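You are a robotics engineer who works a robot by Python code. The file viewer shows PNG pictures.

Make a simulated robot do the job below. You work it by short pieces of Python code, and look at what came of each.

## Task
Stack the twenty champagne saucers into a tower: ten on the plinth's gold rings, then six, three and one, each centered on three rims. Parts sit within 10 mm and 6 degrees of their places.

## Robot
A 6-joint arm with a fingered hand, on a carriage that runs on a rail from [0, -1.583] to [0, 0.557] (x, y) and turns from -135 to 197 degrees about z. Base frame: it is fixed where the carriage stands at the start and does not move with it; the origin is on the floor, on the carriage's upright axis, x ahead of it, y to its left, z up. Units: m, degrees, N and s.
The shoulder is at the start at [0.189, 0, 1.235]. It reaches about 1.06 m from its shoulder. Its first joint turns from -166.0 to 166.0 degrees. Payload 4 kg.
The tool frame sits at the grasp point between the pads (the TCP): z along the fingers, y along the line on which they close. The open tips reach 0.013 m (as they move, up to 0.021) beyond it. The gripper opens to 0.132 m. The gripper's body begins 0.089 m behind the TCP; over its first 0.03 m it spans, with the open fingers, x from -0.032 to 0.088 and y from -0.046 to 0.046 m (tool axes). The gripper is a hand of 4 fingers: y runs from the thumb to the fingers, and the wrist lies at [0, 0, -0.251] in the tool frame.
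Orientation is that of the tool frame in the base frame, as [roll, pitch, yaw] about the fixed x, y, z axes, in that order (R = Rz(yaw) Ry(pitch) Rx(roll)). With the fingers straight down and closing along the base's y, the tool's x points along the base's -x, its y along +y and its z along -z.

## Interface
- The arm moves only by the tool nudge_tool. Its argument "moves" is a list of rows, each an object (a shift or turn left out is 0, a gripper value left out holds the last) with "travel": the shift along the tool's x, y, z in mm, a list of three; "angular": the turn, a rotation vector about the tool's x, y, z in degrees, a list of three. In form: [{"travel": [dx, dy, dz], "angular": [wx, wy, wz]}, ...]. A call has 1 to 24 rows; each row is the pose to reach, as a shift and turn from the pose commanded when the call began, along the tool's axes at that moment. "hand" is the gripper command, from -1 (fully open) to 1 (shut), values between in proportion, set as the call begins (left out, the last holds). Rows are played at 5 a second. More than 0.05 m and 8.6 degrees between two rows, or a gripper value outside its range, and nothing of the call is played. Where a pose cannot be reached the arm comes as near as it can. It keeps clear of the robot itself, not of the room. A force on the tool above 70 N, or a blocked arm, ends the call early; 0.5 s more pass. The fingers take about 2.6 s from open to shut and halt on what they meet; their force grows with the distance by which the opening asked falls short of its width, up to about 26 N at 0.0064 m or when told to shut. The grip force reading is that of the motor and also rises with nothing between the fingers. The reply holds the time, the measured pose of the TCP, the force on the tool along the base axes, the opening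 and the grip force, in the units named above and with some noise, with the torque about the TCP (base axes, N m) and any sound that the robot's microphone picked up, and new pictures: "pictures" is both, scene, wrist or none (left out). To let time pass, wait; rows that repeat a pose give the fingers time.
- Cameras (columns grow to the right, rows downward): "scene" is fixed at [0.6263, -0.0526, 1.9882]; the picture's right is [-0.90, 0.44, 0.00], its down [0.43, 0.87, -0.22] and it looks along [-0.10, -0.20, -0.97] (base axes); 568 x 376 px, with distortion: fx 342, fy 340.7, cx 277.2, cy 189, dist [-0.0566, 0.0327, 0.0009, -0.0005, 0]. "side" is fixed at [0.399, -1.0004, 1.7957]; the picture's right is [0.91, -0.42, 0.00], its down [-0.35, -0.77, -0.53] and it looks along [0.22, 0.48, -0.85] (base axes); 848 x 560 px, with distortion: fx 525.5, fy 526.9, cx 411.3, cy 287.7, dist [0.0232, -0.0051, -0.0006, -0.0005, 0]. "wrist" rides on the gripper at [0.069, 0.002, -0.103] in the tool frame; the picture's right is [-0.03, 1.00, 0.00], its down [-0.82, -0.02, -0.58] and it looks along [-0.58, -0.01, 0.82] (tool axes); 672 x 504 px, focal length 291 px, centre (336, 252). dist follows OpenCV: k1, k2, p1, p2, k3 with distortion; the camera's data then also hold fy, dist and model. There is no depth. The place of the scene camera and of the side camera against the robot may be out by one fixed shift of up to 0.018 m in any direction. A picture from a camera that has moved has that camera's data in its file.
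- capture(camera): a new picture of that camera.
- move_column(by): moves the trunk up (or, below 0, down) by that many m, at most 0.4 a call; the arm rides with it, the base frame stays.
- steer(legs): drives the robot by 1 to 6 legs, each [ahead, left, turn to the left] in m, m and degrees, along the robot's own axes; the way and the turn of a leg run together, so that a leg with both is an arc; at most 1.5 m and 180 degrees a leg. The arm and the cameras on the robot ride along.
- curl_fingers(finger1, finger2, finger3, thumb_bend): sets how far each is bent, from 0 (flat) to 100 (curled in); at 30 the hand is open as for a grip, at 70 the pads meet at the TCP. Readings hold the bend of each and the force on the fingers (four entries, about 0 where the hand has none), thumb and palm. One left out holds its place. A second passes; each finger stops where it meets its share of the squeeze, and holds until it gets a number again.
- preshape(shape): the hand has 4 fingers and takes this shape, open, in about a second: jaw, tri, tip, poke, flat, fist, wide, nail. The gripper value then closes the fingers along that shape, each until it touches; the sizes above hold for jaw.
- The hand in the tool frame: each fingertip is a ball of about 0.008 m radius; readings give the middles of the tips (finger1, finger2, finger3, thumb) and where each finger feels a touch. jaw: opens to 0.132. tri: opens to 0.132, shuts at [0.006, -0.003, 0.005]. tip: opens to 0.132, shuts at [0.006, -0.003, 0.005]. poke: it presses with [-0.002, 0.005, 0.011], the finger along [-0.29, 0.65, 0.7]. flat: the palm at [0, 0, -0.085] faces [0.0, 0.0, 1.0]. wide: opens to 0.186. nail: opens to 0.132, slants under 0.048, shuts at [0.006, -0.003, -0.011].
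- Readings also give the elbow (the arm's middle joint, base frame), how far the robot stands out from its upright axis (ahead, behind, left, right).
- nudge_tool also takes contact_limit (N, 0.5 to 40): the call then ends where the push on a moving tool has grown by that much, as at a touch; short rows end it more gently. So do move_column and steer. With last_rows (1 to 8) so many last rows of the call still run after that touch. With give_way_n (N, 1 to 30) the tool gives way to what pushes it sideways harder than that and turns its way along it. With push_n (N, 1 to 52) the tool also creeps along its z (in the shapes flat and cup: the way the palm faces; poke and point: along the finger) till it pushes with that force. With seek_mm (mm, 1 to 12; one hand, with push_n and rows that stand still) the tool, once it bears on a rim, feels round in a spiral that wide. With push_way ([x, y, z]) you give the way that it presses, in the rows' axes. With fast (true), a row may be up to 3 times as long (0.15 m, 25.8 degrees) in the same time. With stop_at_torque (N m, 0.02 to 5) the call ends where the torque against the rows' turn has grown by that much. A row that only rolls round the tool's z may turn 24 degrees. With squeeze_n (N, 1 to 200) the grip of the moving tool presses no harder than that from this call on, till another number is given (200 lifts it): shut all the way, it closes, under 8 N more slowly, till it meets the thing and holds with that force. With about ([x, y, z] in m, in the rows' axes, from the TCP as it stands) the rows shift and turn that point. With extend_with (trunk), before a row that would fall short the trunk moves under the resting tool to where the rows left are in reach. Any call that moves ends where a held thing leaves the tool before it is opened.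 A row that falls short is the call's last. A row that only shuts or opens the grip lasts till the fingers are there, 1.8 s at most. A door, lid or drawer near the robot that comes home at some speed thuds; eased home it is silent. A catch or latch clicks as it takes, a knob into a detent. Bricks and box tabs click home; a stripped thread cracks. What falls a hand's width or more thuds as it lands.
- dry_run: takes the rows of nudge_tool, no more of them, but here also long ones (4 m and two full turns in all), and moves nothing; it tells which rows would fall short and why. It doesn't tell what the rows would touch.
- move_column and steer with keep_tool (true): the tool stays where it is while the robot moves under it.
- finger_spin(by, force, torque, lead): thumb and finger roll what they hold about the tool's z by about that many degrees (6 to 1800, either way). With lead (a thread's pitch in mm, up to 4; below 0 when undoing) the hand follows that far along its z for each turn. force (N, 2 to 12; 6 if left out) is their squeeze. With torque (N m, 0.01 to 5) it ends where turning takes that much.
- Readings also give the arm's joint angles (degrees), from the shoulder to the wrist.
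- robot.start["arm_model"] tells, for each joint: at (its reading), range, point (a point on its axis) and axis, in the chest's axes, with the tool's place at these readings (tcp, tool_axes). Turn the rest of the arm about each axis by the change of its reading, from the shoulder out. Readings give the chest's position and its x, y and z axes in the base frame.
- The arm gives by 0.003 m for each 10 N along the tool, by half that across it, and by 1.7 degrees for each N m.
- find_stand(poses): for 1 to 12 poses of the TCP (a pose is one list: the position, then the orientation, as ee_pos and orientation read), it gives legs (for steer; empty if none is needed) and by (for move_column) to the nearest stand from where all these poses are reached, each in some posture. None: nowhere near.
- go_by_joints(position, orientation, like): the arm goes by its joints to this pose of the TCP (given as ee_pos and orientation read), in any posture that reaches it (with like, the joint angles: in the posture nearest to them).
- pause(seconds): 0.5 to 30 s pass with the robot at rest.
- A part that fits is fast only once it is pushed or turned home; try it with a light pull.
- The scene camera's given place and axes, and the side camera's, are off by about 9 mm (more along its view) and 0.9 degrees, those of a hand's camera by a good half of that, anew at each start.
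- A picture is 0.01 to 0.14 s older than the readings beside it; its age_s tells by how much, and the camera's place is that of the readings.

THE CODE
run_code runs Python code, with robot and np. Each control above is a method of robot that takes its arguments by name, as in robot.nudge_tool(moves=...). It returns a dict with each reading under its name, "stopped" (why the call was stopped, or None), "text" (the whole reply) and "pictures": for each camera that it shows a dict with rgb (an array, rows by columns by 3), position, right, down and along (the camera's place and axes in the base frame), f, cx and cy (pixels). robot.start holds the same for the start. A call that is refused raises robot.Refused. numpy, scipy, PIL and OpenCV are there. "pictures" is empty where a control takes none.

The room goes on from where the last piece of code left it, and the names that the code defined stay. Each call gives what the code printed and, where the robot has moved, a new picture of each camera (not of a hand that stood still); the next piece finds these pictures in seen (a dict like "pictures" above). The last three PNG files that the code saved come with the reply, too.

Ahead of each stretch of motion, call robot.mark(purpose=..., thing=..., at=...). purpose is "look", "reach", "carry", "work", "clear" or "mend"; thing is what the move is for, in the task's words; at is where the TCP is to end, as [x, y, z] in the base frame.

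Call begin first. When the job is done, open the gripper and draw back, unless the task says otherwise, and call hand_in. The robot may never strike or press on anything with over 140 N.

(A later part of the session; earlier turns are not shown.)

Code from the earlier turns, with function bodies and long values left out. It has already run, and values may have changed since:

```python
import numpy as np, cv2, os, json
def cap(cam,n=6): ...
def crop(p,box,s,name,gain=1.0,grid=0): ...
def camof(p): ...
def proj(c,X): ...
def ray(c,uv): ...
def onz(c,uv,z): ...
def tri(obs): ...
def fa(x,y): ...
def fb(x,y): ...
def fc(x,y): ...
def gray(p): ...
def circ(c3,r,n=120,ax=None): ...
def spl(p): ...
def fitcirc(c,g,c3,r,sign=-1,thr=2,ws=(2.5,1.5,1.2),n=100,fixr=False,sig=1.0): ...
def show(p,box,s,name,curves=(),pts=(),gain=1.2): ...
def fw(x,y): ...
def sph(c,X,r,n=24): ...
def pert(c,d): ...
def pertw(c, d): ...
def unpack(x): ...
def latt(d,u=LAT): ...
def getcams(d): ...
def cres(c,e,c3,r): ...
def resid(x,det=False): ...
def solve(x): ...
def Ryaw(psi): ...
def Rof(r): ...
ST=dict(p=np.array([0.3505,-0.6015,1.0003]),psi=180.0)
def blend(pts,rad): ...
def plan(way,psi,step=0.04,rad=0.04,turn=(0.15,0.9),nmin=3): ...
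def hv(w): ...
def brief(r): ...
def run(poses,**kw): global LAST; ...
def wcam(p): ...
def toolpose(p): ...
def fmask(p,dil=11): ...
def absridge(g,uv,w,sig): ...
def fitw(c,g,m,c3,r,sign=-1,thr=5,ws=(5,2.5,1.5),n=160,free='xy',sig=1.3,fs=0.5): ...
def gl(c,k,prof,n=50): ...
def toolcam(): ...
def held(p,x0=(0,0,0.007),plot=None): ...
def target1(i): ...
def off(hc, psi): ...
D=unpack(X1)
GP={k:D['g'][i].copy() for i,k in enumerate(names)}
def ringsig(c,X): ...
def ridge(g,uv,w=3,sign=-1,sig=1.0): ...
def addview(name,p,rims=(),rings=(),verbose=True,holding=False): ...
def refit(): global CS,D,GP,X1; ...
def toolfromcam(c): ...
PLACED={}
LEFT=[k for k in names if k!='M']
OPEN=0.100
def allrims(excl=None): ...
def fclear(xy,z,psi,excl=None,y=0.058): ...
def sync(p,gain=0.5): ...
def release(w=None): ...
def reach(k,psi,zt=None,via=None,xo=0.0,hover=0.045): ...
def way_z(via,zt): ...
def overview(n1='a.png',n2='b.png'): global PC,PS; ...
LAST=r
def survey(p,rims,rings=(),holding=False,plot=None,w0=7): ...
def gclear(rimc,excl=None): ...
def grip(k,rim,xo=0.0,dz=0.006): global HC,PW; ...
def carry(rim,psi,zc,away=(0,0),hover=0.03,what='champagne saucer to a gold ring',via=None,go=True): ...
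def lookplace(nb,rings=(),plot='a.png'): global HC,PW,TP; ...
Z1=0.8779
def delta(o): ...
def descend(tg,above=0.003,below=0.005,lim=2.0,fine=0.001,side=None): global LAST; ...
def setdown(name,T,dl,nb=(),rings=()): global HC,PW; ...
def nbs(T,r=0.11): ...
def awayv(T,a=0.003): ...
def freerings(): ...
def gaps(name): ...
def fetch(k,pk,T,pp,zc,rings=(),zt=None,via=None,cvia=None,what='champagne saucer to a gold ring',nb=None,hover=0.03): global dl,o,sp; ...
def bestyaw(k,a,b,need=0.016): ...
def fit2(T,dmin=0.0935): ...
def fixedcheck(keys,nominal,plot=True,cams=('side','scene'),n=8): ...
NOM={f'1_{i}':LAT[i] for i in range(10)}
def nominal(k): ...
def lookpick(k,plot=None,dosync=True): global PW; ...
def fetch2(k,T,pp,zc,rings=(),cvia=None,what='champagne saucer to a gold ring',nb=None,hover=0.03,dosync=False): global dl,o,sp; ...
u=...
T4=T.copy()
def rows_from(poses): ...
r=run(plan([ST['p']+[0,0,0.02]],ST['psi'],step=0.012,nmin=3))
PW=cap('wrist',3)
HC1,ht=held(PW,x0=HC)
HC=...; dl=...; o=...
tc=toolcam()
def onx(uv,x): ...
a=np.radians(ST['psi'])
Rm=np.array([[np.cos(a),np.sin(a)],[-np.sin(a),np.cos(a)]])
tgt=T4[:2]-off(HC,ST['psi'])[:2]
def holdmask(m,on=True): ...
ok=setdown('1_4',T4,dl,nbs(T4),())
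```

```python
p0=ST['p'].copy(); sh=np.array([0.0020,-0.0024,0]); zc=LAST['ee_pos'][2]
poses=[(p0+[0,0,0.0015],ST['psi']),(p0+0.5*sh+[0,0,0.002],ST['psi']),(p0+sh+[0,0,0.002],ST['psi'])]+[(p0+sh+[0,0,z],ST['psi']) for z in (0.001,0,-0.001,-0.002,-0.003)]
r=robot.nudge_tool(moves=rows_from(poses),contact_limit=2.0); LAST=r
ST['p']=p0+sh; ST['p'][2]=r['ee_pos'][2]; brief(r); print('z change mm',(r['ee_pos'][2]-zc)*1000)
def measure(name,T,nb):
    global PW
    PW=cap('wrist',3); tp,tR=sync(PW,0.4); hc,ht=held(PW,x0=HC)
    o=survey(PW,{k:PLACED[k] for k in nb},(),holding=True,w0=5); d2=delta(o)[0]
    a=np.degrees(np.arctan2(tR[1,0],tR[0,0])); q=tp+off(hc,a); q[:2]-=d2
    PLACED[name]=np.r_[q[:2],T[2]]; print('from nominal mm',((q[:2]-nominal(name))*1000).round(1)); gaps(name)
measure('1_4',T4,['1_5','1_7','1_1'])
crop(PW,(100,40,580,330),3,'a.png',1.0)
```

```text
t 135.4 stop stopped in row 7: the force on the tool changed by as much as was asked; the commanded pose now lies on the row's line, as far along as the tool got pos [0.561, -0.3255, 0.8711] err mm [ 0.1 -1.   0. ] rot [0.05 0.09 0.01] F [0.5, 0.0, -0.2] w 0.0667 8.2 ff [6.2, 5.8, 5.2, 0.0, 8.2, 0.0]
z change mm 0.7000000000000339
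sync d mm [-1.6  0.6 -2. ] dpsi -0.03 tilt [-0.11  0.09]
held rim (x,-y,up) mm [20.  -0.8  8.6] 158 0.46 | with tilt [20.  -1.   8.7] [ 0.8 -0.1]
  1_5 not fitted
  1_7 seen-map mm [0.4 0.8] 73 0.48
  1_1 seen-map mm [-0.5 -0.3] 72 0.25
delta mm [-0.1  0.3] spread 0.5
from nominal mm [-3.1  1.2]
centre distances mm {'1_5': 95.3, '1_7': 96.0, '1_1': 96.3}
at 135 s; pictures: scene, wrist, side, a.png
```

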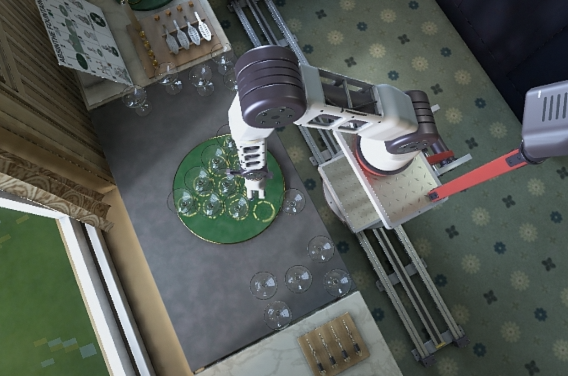

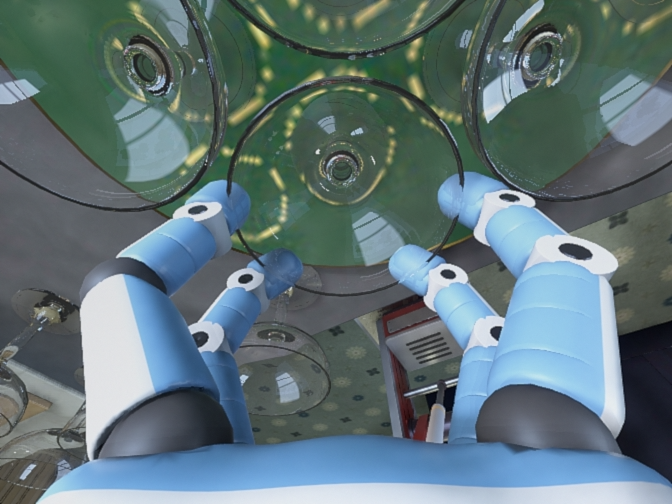

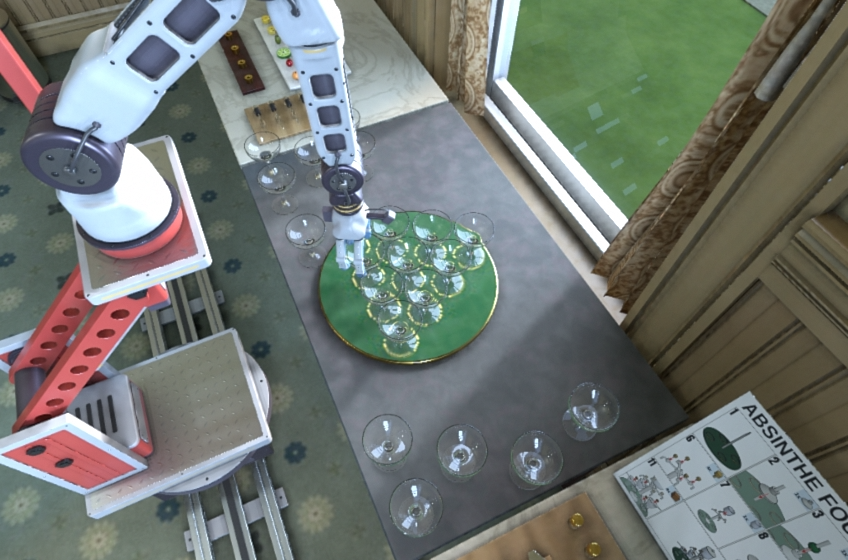

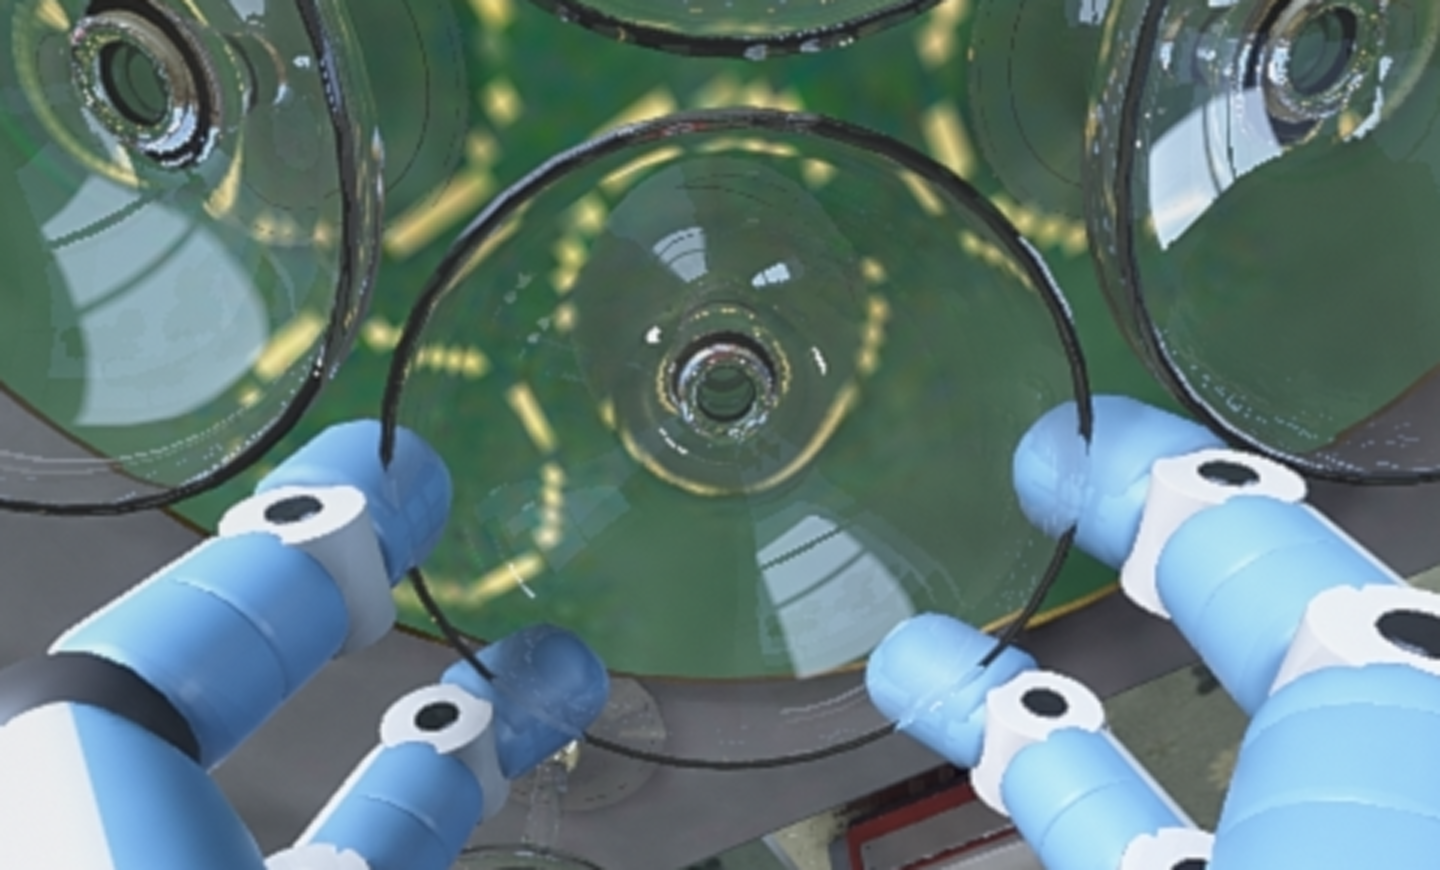

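```python
r=release(0.092); print(r['fingertips'],r.get('touch'))
PW=cap('wrist',3); hc,ht=held(PW,x0=HC)
o=survey(PW,{k:PLACED[k] for k in ('1_7','1_1')},(),holding=True,w0=5)
crop(PW,(100,40,580,330),3,'a.png',1.0)
if max(r['finger forces'])<0.4:
    p0=ST['p'].copy(); U=np.r_[u,0]
    robot.mark(purpose='clear',thing='champagne saucer',at=(p0+0.02*U+[0,0,0.06]).round(3).tolist())
    run([(p0+U*a+[0,0,z],ST['psi']) for a,z in ((0.003,0),(0.008,0.003),(0.013,0.012),(0.017,0.028),(0.019,0.046),(0.02,0.058),(0.02,0.062))])
    PW=cap('wrist',3); sync(PW)
    o=survey(PW,{k:PLACED[k] for k in ('1_7','1_1','1_4','1_5')},(0,),plot='b.png')
```

```text
t 137.1 stop None pos [0.5611, -0.3255, 0.8711] err mm [ 0.8 -1.2  0.8] rot [ 0.14  0.04 -0.07] F [-0.7, 0.3, -0.7] w 0.0966 0.0 ff [0.3, 0.0, 0.0, 0.0, 0.0, 0.0]
[[0.018, 0.0609, 0.0067], [-0.017, 0.0541, 0.0056], [-0.0181, -0.0536, 0.0049], [0.0181, -0.0545, 0.0063]] [[0.0247, 0.0689, -0.0081], None, None, None]
held rim (x,-y,up) mm [19.5  0.4  7.8] 177 0.39 | with tilt [19.4  0.4  8. ] [ 0.1 -0.6]
  1_7 seen-map mm [-0.1 -0.4] 54 0.49
  1_1 seen-map mm [-0.3  0.1] 60 0.39
t 139.0 stop None pos [0.5441, -0.314, 0.9335] err mm [1.2 0.3 1.2] rot [0.05 0.09 0.03] F [0.0, -0.4, 0.4] w 0.0932 0.1 ff [0.1, 0.1, 0.0, 0.0, 0.0, 0.0]
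sync d mm [0.6 0.2 0.8] dpsi 0.04 tilt [-0.01 -0.05]
  1_7 seen-map mm [ 1.1 -0.9] 98 0.54
  1_1 seen-map mm [ 0.8 -0.8] 111 0.4
  1_4 seen-map mm [1.8 0.7] 200 0.54
  1_5 not fitted
  ring 0 seen-map mm [ 1.  -0.3] 136 0.52
at 139 s; pictures: scene, wrist, side, a.png, b.png
```

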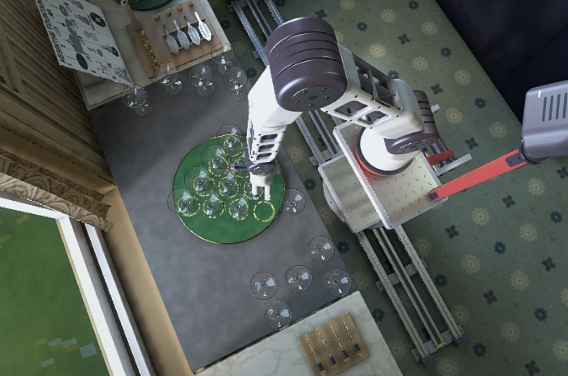

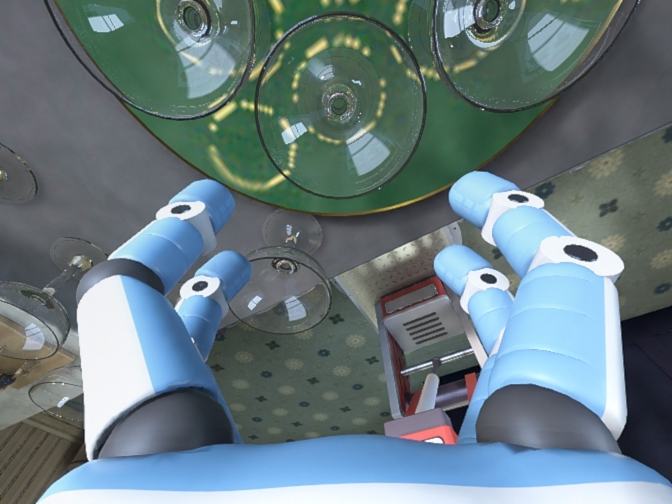

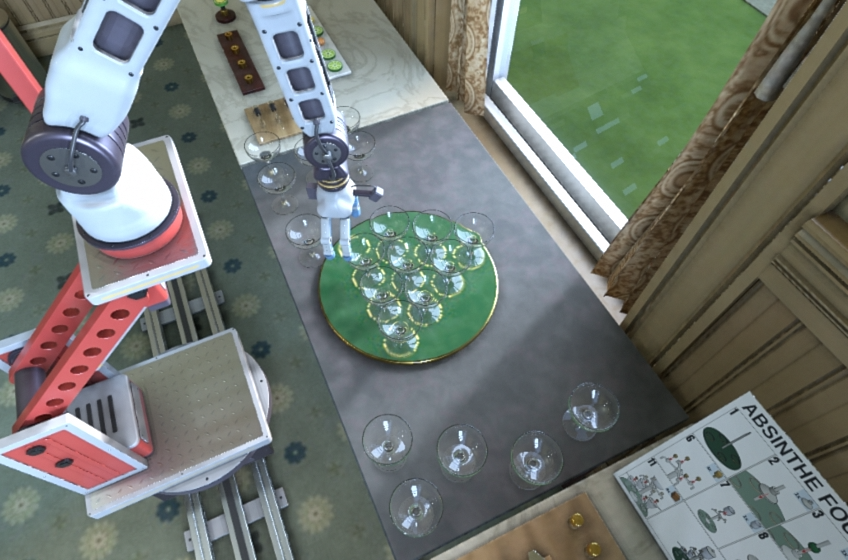

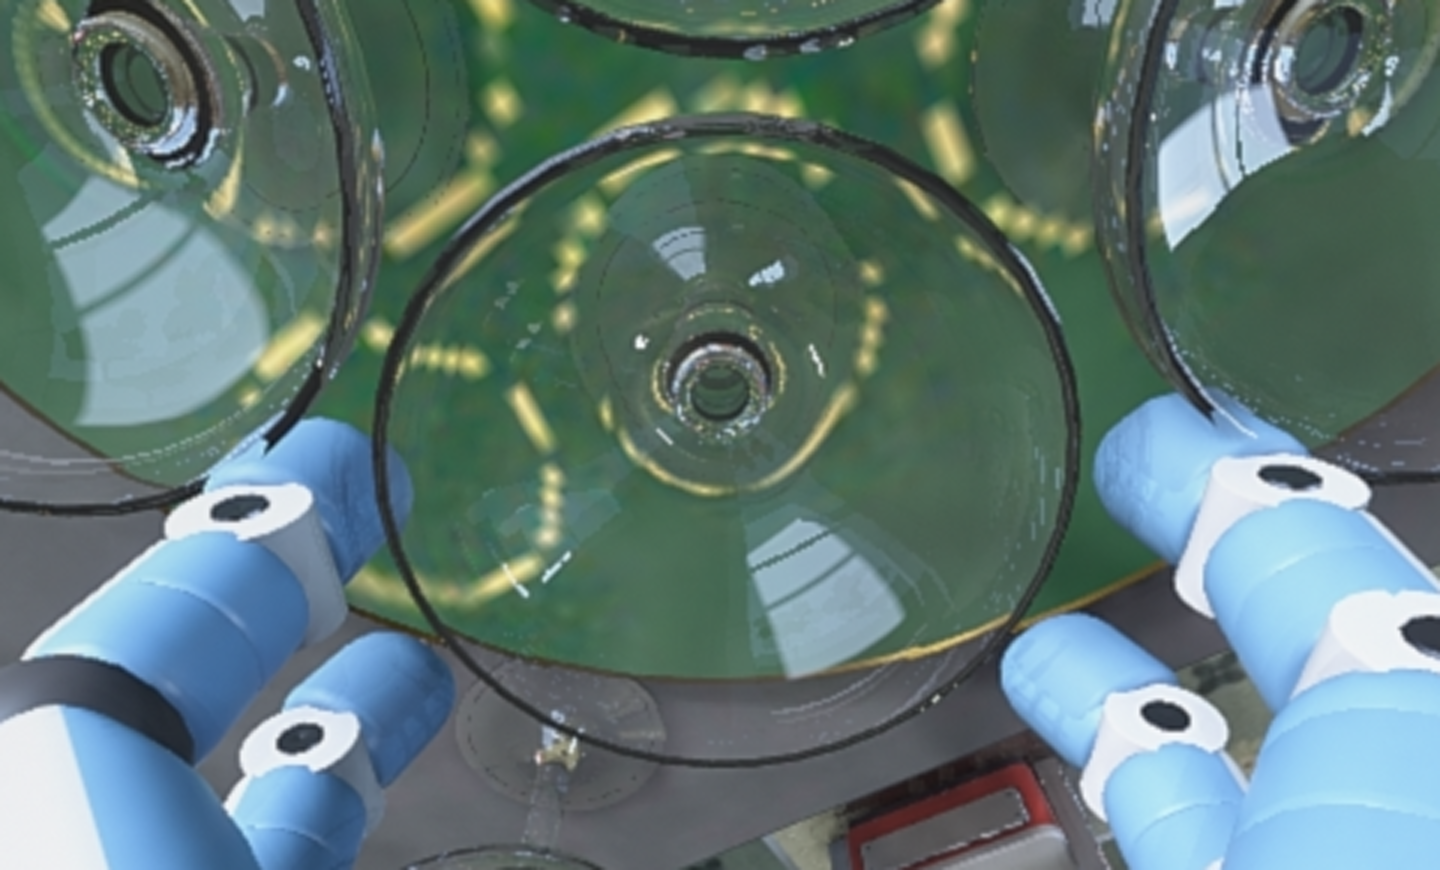

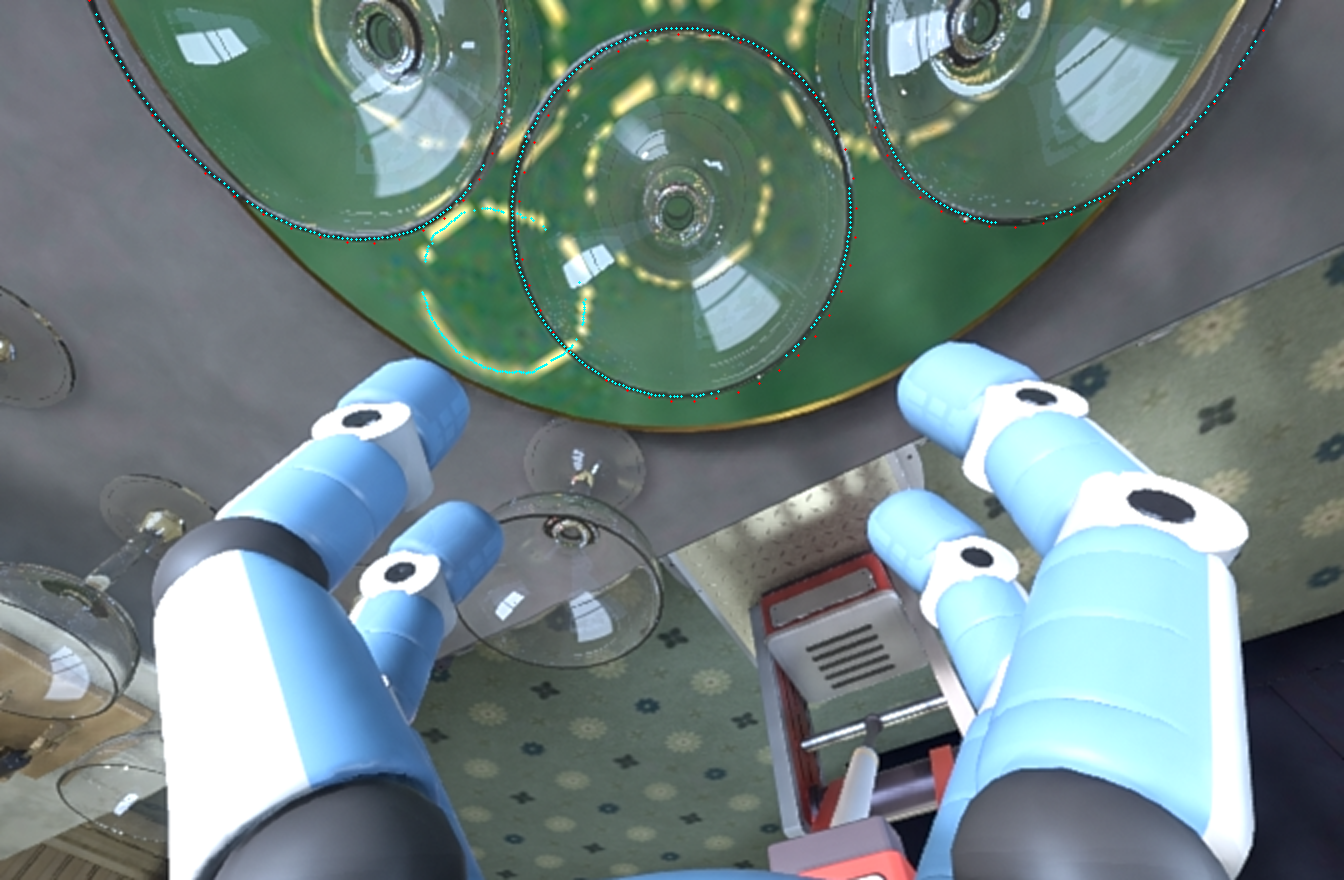

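```python
dm=0.5*(o['1_1']['c'][:2]-PLACED['1_1'][:2]+o[0]['c'][:2]-latt(D)[0])
for k in ('1_7','1_4'): PLACED[k][:2]=o[k]['c'][:2]-dm
robot.mark(purpose='reach',thing='champagne saucer',at=[*GP['I'].round(3).tolist(),0.86])
r=robot.steer(legs=[[0,-0.235,0]],keep_tool=True); LAST=r; brief(r); print(r['chest position'],r['chest axes'],r['joint angles'])
PW=cap('wrist',3); tp,tR=sync(PW,0.85)
o=survey(PW,{k:PLACED[k] for k in ('1_7','1_1','1_4')}|{'I':np.r_[GP['I'],D['zr']]},(0,),w0=9)
overview()
```

```text
t 144.2 stop None pos [0.5442, -0.3125, 0.9343] err mm [1.  1.7 1.6] rot [ 0.14  0.04 -0.09] F [0.8, 0.5, 0.5] w 0.0932 0.0 ff [0.0, 0.0, 0.1, 0.0, 0.0, 0.0]
[0.1887, -0.4491, 1.2352] [[1.0, 0.0027, 0.0], [-0.0027, 1.0, 0.0001], [0.0, -0.0001, 1.0]] [-20.9, 36.6, 0.0, 135.0, 0.6, 8.4, 139.5]
sync d mm [-1.5  3.8 -0. ] dpsi 0.01 tilt [-0.06 -0.01]
  1_7 seen-map mm [-0.9 -0. ] 91 0.53
  1_1 seen-map mm [-1.  -0.2] 111 0.4
  1_4 seen-map mm [-0.8 -0. ] 204 0.55
  I seen-map mm [0.  0.3] 190 0.23
  ring 0 seen-map mm [-1.   0.2] 124 0.56
at 144 s; pictures: scene, wrist, side, a.png, b.png
```

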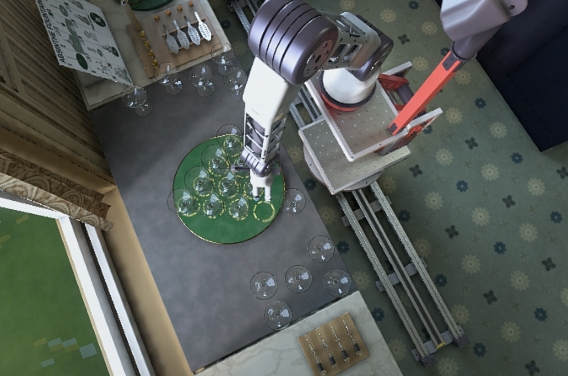

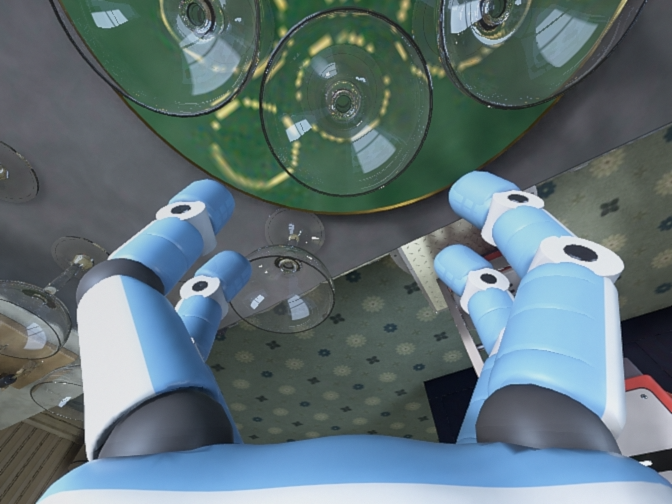

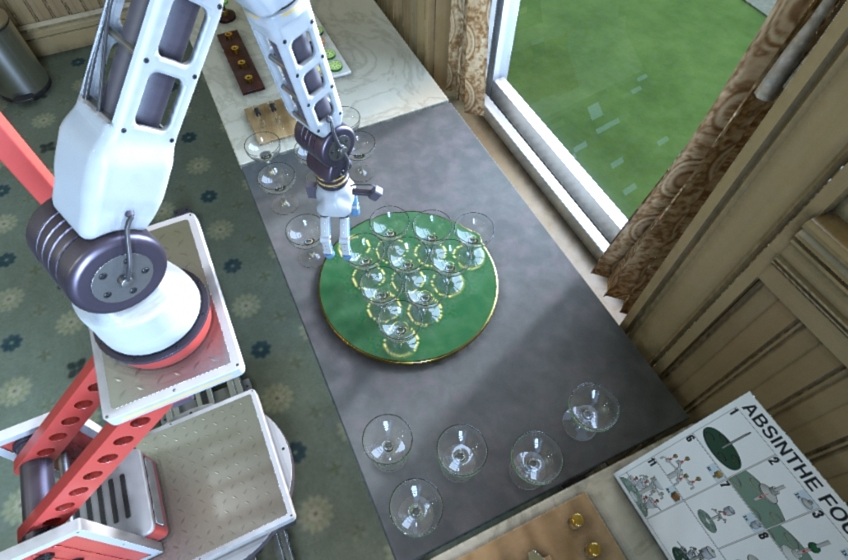

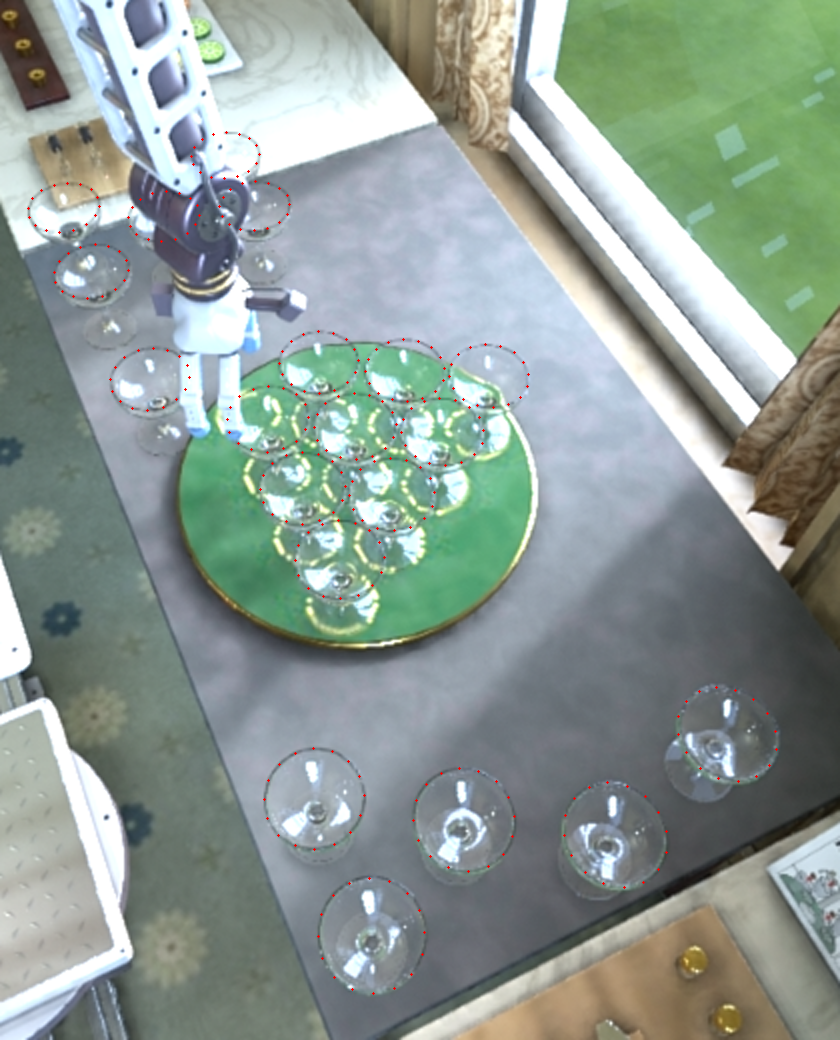

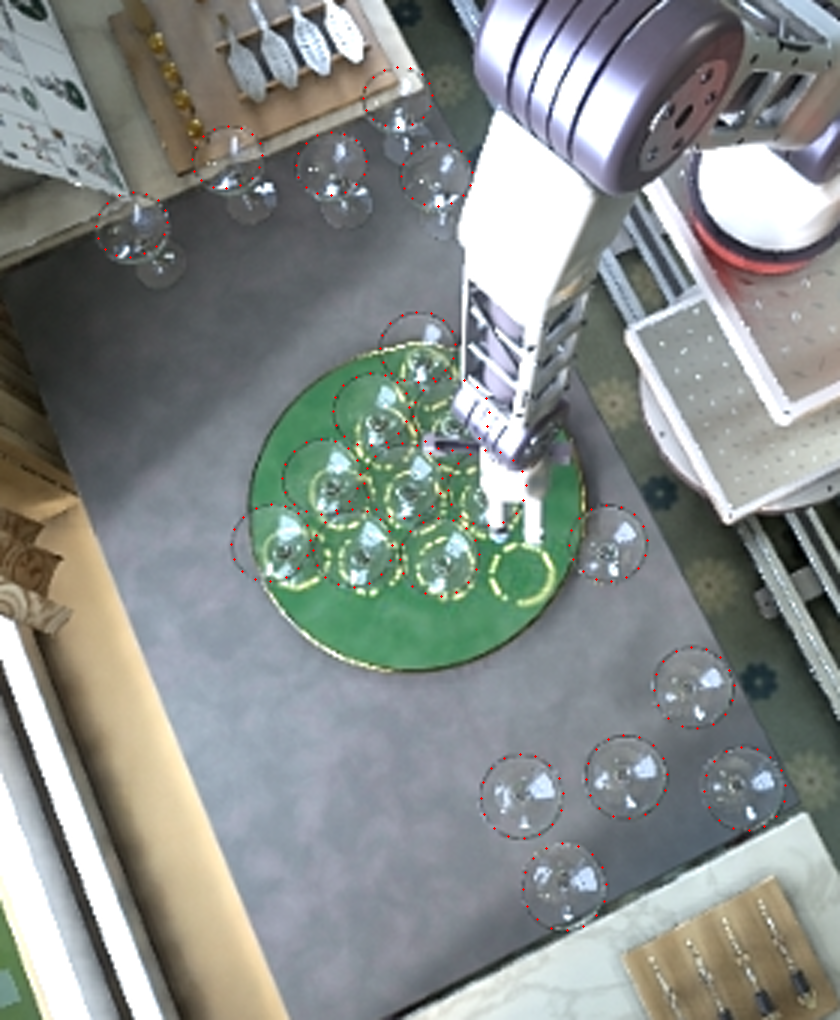

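```python
r=robot.move_column(by=-0.12,keep_tool=True); LAST=r; brief(r); print(r['chest position'],r['chest axes'],r['joint angles'])
PW=cap('wrist',2); tp,tR=sync(PW,0.85)
tg=np.r_[GP['I'],D['zr']+0.045]
print([(ps,round(1000*fclear(GP['I'],D['zr'],ps,'I'))) for ps in (-30,-40,-50,-60)])
for yaw in (-40,):
    pl=plan([tg,tg-[0,0,0.05],tg+[0,0,0.1],np.r_[target1(0),1.0],np.r_[target1(0),0.872]],yaw,rad=0.005,step=0.049)
    print(robot.dry_run(moves=rows_from(pl))['text'])
```

```text
t 146.6 stop None pos [0.5446, -0.3114, 0.9339] err mm [ 2.6 -0.4  1.2] rot [ 0.09 -0.05  0.  ] F [0.2, -0.6, 0.3] w 0.0932 0.1 ff [0.0, 0.0, 0.1, 0.0, 0.0, 0.0]
[0.2702, -0.4473, 1.1161] [[1.0, 0.0027, 0.0001], [-0.0027, 1.0, 0.0], [-0.0001, 0.0, 1.0]] [-26.3, 12.4, 0.0, 146.1, 0.2, 21.5, 145.2]
sync d mm [ 1.6 -0.4  0.6] dpsi -0.03 tilt [0.04 0.02]
[(-30, 68), (-40, 76), (-50, 84), (-60, 76)]
every row is in reach
fingertips at the last pose, as now bent (base frame): [[0.557, -0.294, 0.867], [0.53, -0.271, 0.868], [0.599, -0.188, 0.868], [0.627, -0.211, 0.868]]
at 147 s; pictures: scene, wrist, side
```

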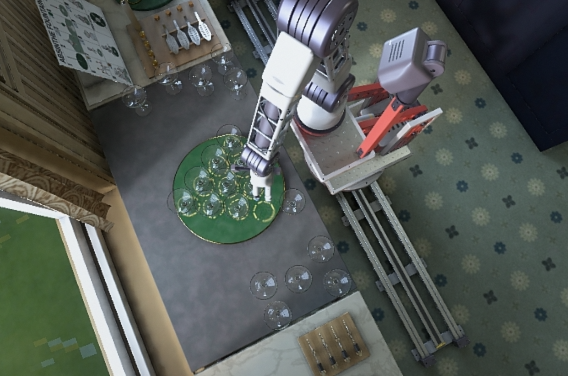

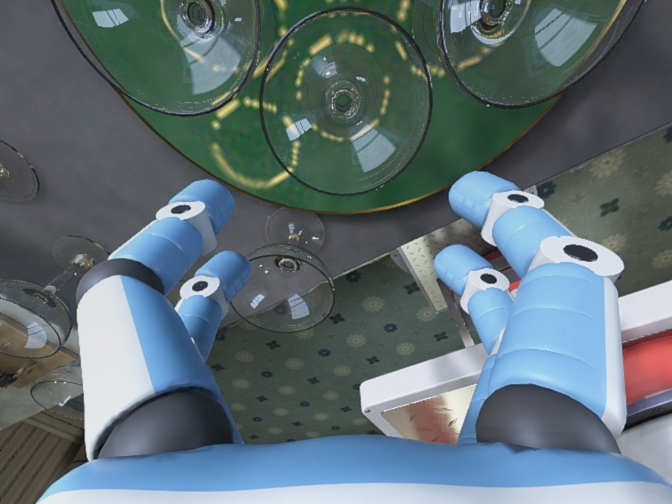

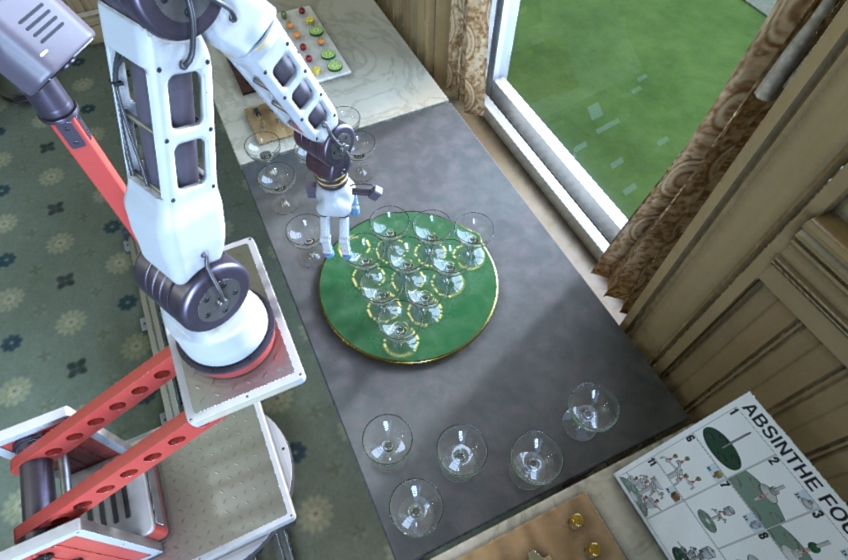

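```python
tg=np.r_[GP['I']+[0.001,0.001],D['zr']+0.047]
pl=plan([[0.535,-0.245,0.935],tg],50,step=0.04,rad=0.05,turn=(0,1))
print(len(pl),round(1000*fclear(GP['I'],D['zr'],50,'I')),robot.dry_run(moves=rows_from(pl))['text'])
r=run(pl,hand=hv(OPEN)); print(r['joint angles'])
RI=lookpick('I',plot='a.png')
if RI is not None:
    pl=plan([RI-[0,0,0.006]],ST['psi'],step=0.022,nmin=4); print(robot.dry_run(moves=rows_from(pl))['text'])
T=fit2(np.r_[target1(0),Z1]); print('target - ring mm',((T[:2]-latt(D)[0])*1000).round(1))
```

```text
15 35 every row is in reach
fingertips at the last pose, as now bent (base frame): [[0.535, -0.238, 0.909], [0.512, -0.265, 0.909], [0.429, -0.196, 0.909], [0.452, -0.168, 0.909]]
t 149.8 stop None pos [0.4824, -0.2173, 0.9144] err mm [ 1.1 -0.3  1.3] rot [ 0.24 -0.33 -0.1 ] F [0.4, -0.2, -0.4] w 0.0986 0.1 ff [0.0, 0.0, 0.1, 0.0, 0.1, 0.0]
[-47.4, 16.4, 0.0, 145.8, -0.2, 17.6, 87.8]
sync d mm [-0.5  0.2  0.3] dpsi 0.0 tilt [0.35 0.16]
I seen - map mm [ 0.3 -0.2 -0.7] 179 0.3
every row is in reach
fingertips at the last pose, as now bent (base frame): [[0.537, -0.242, 0.854], [0.514, -0.269, 0.855], [0.426, -0.195, 0.855], [0.449, -0.167, 0.854]]
target - ring mm [-3.   4.1]
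at 150 s; pictures: scene, wrist, side, a.png
```

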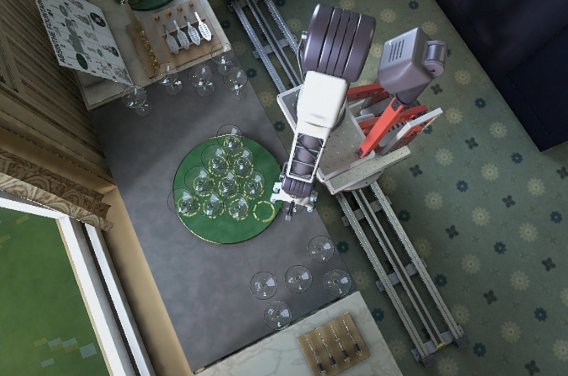

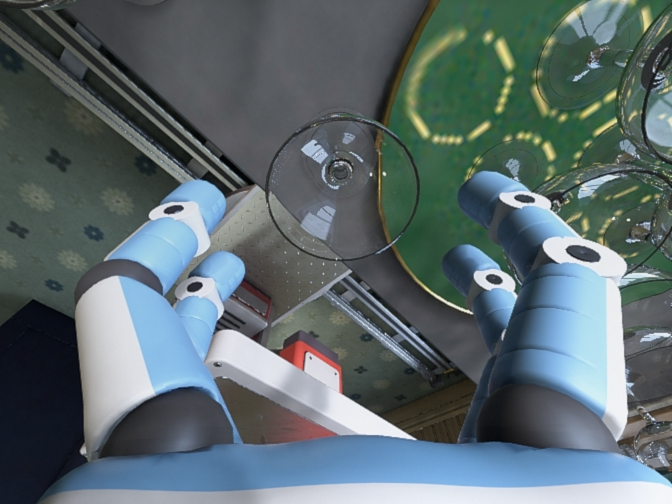

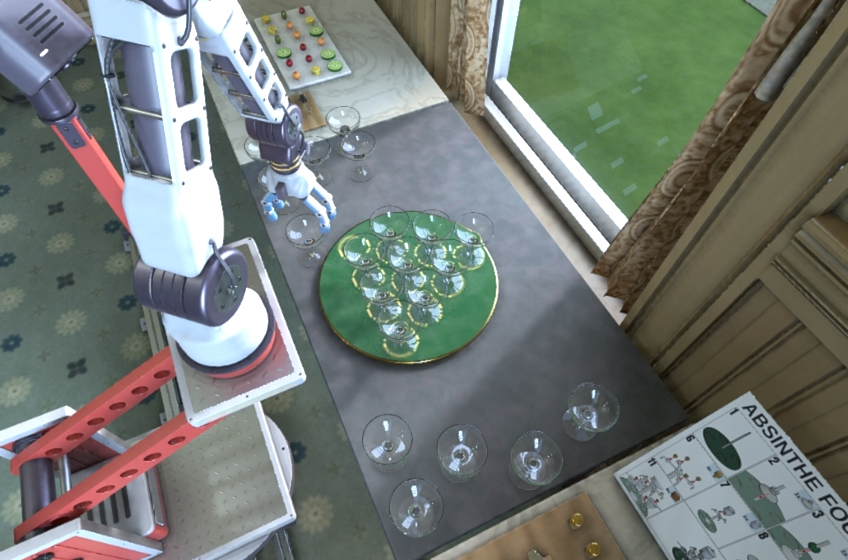

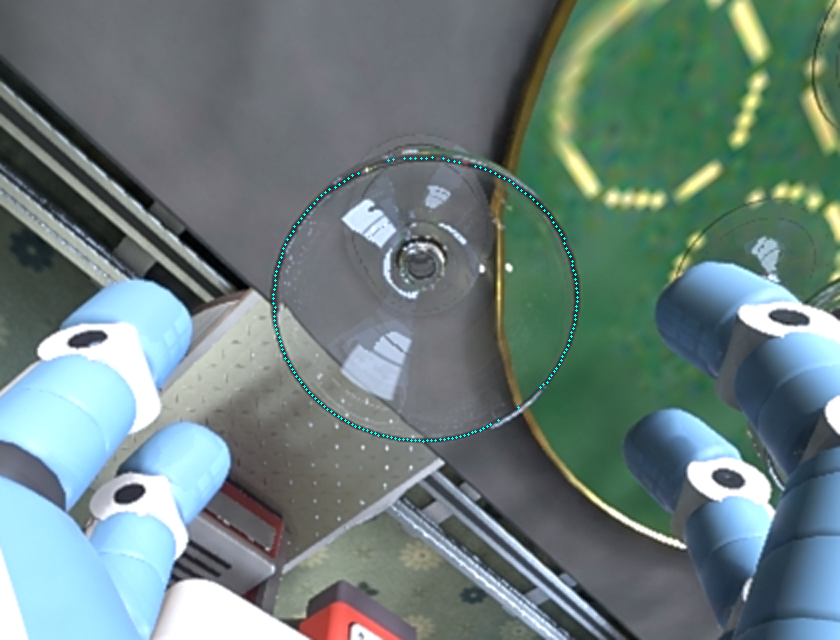

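```python
if grip('I',RI,xo=-0.002):
    print(LAST['joint angles'])
    carry(T,120,0.922,away=awayv(T),via=[[0.535,-0.215,0.922]])
    o=lookplace(nbs(T)+['1_5'],(0,)); dl,sp=delta({k:v for k,v in o.items() if isinstance(k,str)})
```

```text
t 151.1 stop None pos [0.4821, -0.2157, 0.8598] err mm [0.1 1.  0.5] rot [ 0.31 -0.26 -0.2 ] F [-0.1, -0.8, 0.4] w 0.0986 0.1 ff [0.1, 0.1, 0.0, 0.0, 0.1, 0.0]
t 153.3 stop None pos [0.4821, -0.2158, 0.8594] err mm [0.1 0.9 0.1] rot [ 0.31 -0.26 -0.2 ] F [0.6, 0.4, 0.5] w 0.0731 7.6 ff [5.3, 5.6, 5.7, 0.0, 4.8, 0.0]
held rim (x,-y,up) mm [-2.9 -0.1  7.6] 164 0.42 | with tilt [-2.9 -0.2  7.5] [0.2 0.2]
grip ok True
[-47.4, 26.3, 0.0, 146.1, -0.3, 7.3, 88.0]
rows 19 least saucer clearance mm 15.4 at [ 0.573 -0.235  0.9  ] | finger clearance at place 8.7
t 157.5 stop None pos [0.5761, -0.2336, 0.9034] err mm [2.7 1.2 3.1] rot [ 0.22  0.01 -0.3 ] F [0.1, 0.6, -2.0] w 0.0722 8.2 ff [5.9, 6.3, 6.1, 0.0, 5.6, 0.0]
sync d mm [1.8 0.2 1.7] dpsi -0.23 tilt [0.06 0.22]
held rim (x,-y,up) mm [-3.2 -0.   7.2] 178 0.35 | with tilt [-3.2 -0.   7.1] [0.1 0.2]
  1_1 seen-map mm [ 0.3 -0.6] 102 0.19
  1_4 seen-map mm [ 0.5 -1.2] 107 0.22
  1_5 seen-map mm [ 0.3 -0.4] 237 0.26
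  ring 0 seen-map mm [-0.9  1.4] 67 0.47
delta mm [ 0.3 -0.6] spread 0.5
at 158 s; pictures: scene, wrist, side, a.png
```

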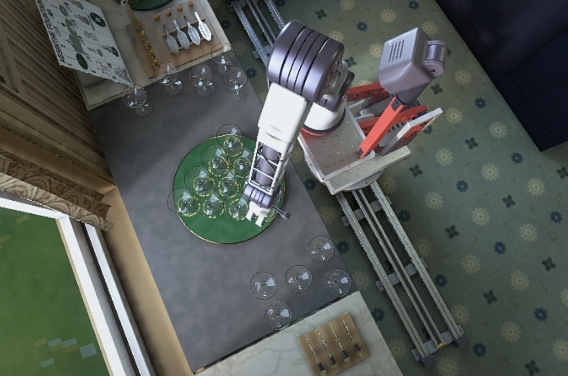

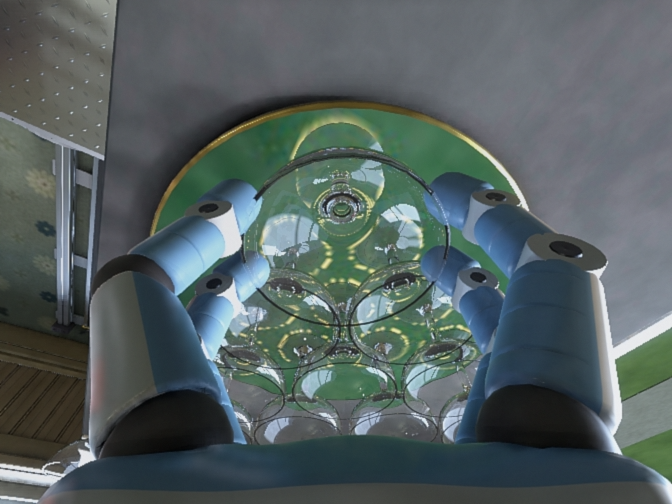

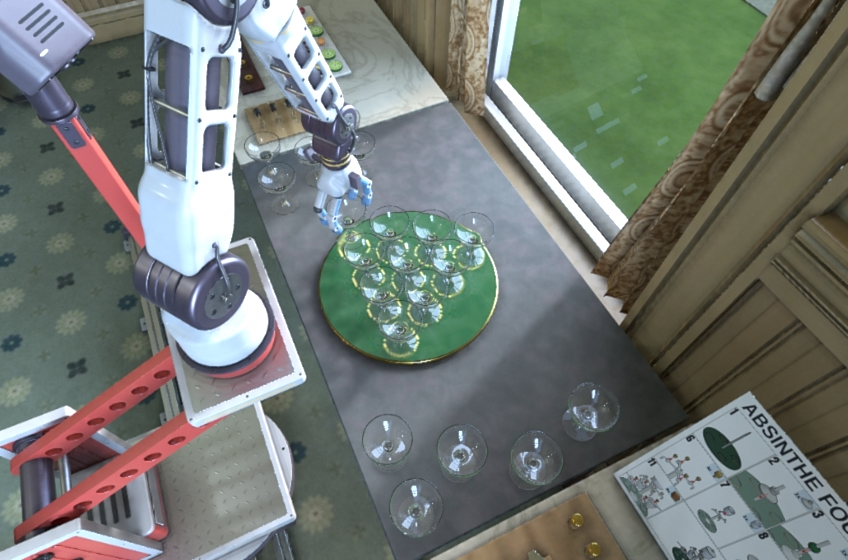

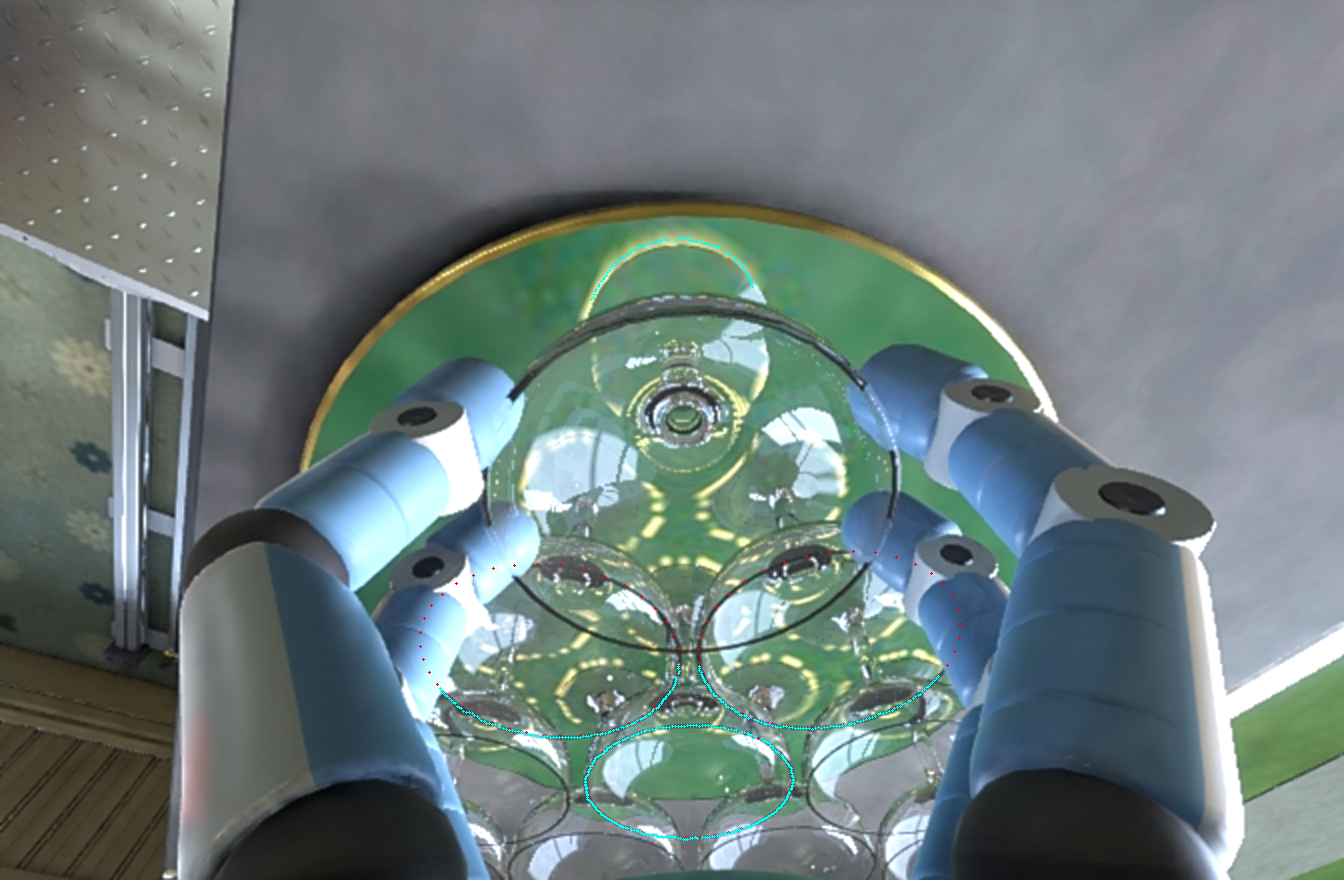

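```python
T[:2]+=[0.0002,-0.0003]
ok=setdown('1_0',T,dl,nbs(T)+['1_5'],()); gaps('1_0')
TRI={'2_a':('1_2','1_3','1_6'),'2_b':('1_1','1_2','1_5'),'2_c':('1_5','1_6','1_8'),'2_d':('1_0','1_1','1_4'),'2_e':('1_4','1_5','1_7'),'2_f':('1_7','1_8','1_9'),
     '3_g':('2_a','2_b','2_c'),'3_h':('2_b','2_d','2_e'),'3_i':('2_c','2_e','2_f'),'4_t':('3_g','3_h','3_i')}
for k,v in TRI.items(): NOM[k]=np.mean([NOM[j] for j in v],0)
for k in 'ABCDG': print(k,[(ps,round(1000*fclear(GP[k],D['zr'],ps,k))) for ps in range(0,180,15)])
if ok:
    release()
    reach('G',bestyaw('G',120,120))
    RG_=lookpick('G')
    res=fixedcheck([f'1_{i}' for i in range(10)],nominal)
```

```text
t 160.1 stop stopped in row 10: the pos [0.5739, -0.2373, 0.8719] err mm [-1.5  0.7  0. ] rot [ 0.05 -0.09  0.11] F [-0.3, -0.5, -0.2] w 0.0721 8.3 ff [6.0, 6.1, 6.5, 0.0, 5.6, 0.0]
z vs expected mm 1.2
sync d mm [-0.8  0.6 -1.9] dpsi 0.33 tilt [0.06 0.24]
held rim (x,-y,up) mm [-3.2  0.1  7.4] 183 0.38 | with tilt [-3.2  0.   7.2] [0.1 0.3]
  1_1 seen-map mm [-0.6 -0.7] 158 0.34
  1_4 seen-map mm [-0.5 -1.1] 153 0.27
  1_5 seen-map mm [-0.9 -0.4] 98 0.21
delta mm [-0.6 -0.8] spread 0.4
rim - target mm [ 0.   0.8 -0.5]
centre distances mm {'1_1': 93.5, '1_4': 94.0}
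A [(0, 9), (15, 4), (30, 7), (45, 12), (60, 16), (75, 12), (90, 15), (105, 25), (120, 30), (135, 16), (150, 6), (165, 4)]
B [(0, 36), (15, 23), (30, 11), (45, 1), (60, -2), (75, 3), (90, -2), (105, 1), (120, 8), (135, 5), (150, 10), (165, 21)]
C [(0, -7), (15, -13), (30, -9), (45, 1), (60, 16), (75, 28), (90, 20), (105, 15), (120, 16), (135, 2), (150, -9), (165, -13)]
D [(0, -7), (15, -13), (30, -9), (45, 1), (60, -2), (75, 3), (90, -2), (105, 1), (120, 12), (135, 2), (150, -9), (165, -13)]
G [(0, 9), (15, 4), (30, 7), (45, 16), (60, 27), (75, 14), (90, 6), (105, 6), (120, 8), (135, 5), (150, 6), (165, 4)]
t 161.9 stop None pos [0.5738, -0.2372, 0.8718] err mm [-1.2  0.5  0.7] rot [ 0.14 -0.04  0.08] F [-0.2, 0.3, -0.2] w 0.1011 0.1 ff [0.1, 0.1, 0.0, 0.1, 0.0, 0.1]
pick yaw G 115 9.9
finger clearance mm 9.9
t 164.4 stop None pos [0.4686, -0.0325, 0.9104] err mm [ 0.7 -1.  -0.7] rot [ 0.18 -0.14  0.1 ] F [0.0, 0.4, -1.3] w 0.1007 0.2 ff [0.0, 0.1, 0.0, 0.0, 0.0, 0.0]
sync d mm [ 0.8  0.4 -1. ] dpsi 0.22 tilt [0.1  0.27]
G seen - map mm [ 1.3 -0.4 -0.8] 184 0.32
side 1_0 seen-nominal [-3.7  4.9] map-nominal [-2.8  4.6] 117 0.22
side 1_1 seen-nominal [-1.3  5.2] map-nominal [-0.5  5.3] 117 0.27
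side 1_2 seen-nominal [0.6 0.6] map-nominal [ 2.6 -0. ] 100 0.24
side 1_3 seen-nominal [ 2.3 -0.2] map-nominal [ 3.8 -0.5] 105 0.29
side 1_4 seen-nominal [-3.   2.7] map-nominal [-2.3  2.4] 111 0.37
side 1_5 seen-nominal [-1.9 -0.3] map-nominal [-0.2 -0.5] 100 0.34
side 1_6 seen-nominal [-0.8  1. ] map-nominal [ 2.2 -0.6] 84 0.37
side 1_7 seen-nominal [-4.6 -3. ] map-nominal [-2.6 -3.3] 106 0.36
side 1_8 seen-nominal [-2.2 -2.6] map-nominal [-1.3 -3.3] 81 0.35
side 1_9 seen-nominal [-2.9 -3.9] map-nominal [-1.8 -4.5] 87 0.38
scene 1_0 seen-nominal [-2.9  4.6] map-nominal [-2.8  4.6] 97 0.29
scene 1_1 seen-nominal [-1.   4.8] map-nominal [-0.5  5.3] 104 0.31
scene 1_2 seen-nominal [1.2 0.2] map-nominal [ 2.6 -0. ] 101 0.39
scene 1_3 seen-nominal [ 3.2 -0.3] map-nominal [ 3.8 -0.5] 107 0.3
scene 1_4 seen-nominal [-2.8  1.8] map-nominal [-2.3  2.4] 104 0.3
scene 1_5 seen-nominal [-0.2  0.7] map-nominal [-0.2 -0.5] 87 0.34
scene 1_6 seen-nominal [ 0.8 -0.3] map-nominal [ 2.2 -0.6] 92 0.34
scene 1_7 seen-nominal [-3.9 -3.8] map-nominal [-2.6 -3.3] 90 0.33
scene 1_8 seen-nominal [-1.7 -2.2] map-nominal [-1.3 -3.3] 105 0.34
scene 1_9 seen-nominal [-1.4 -3.2] map-nominal [-1.8 -4.5] 104 0.23
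at 164 s; pictures: scene, wrist, side, side_c.png, scene_c.png
```

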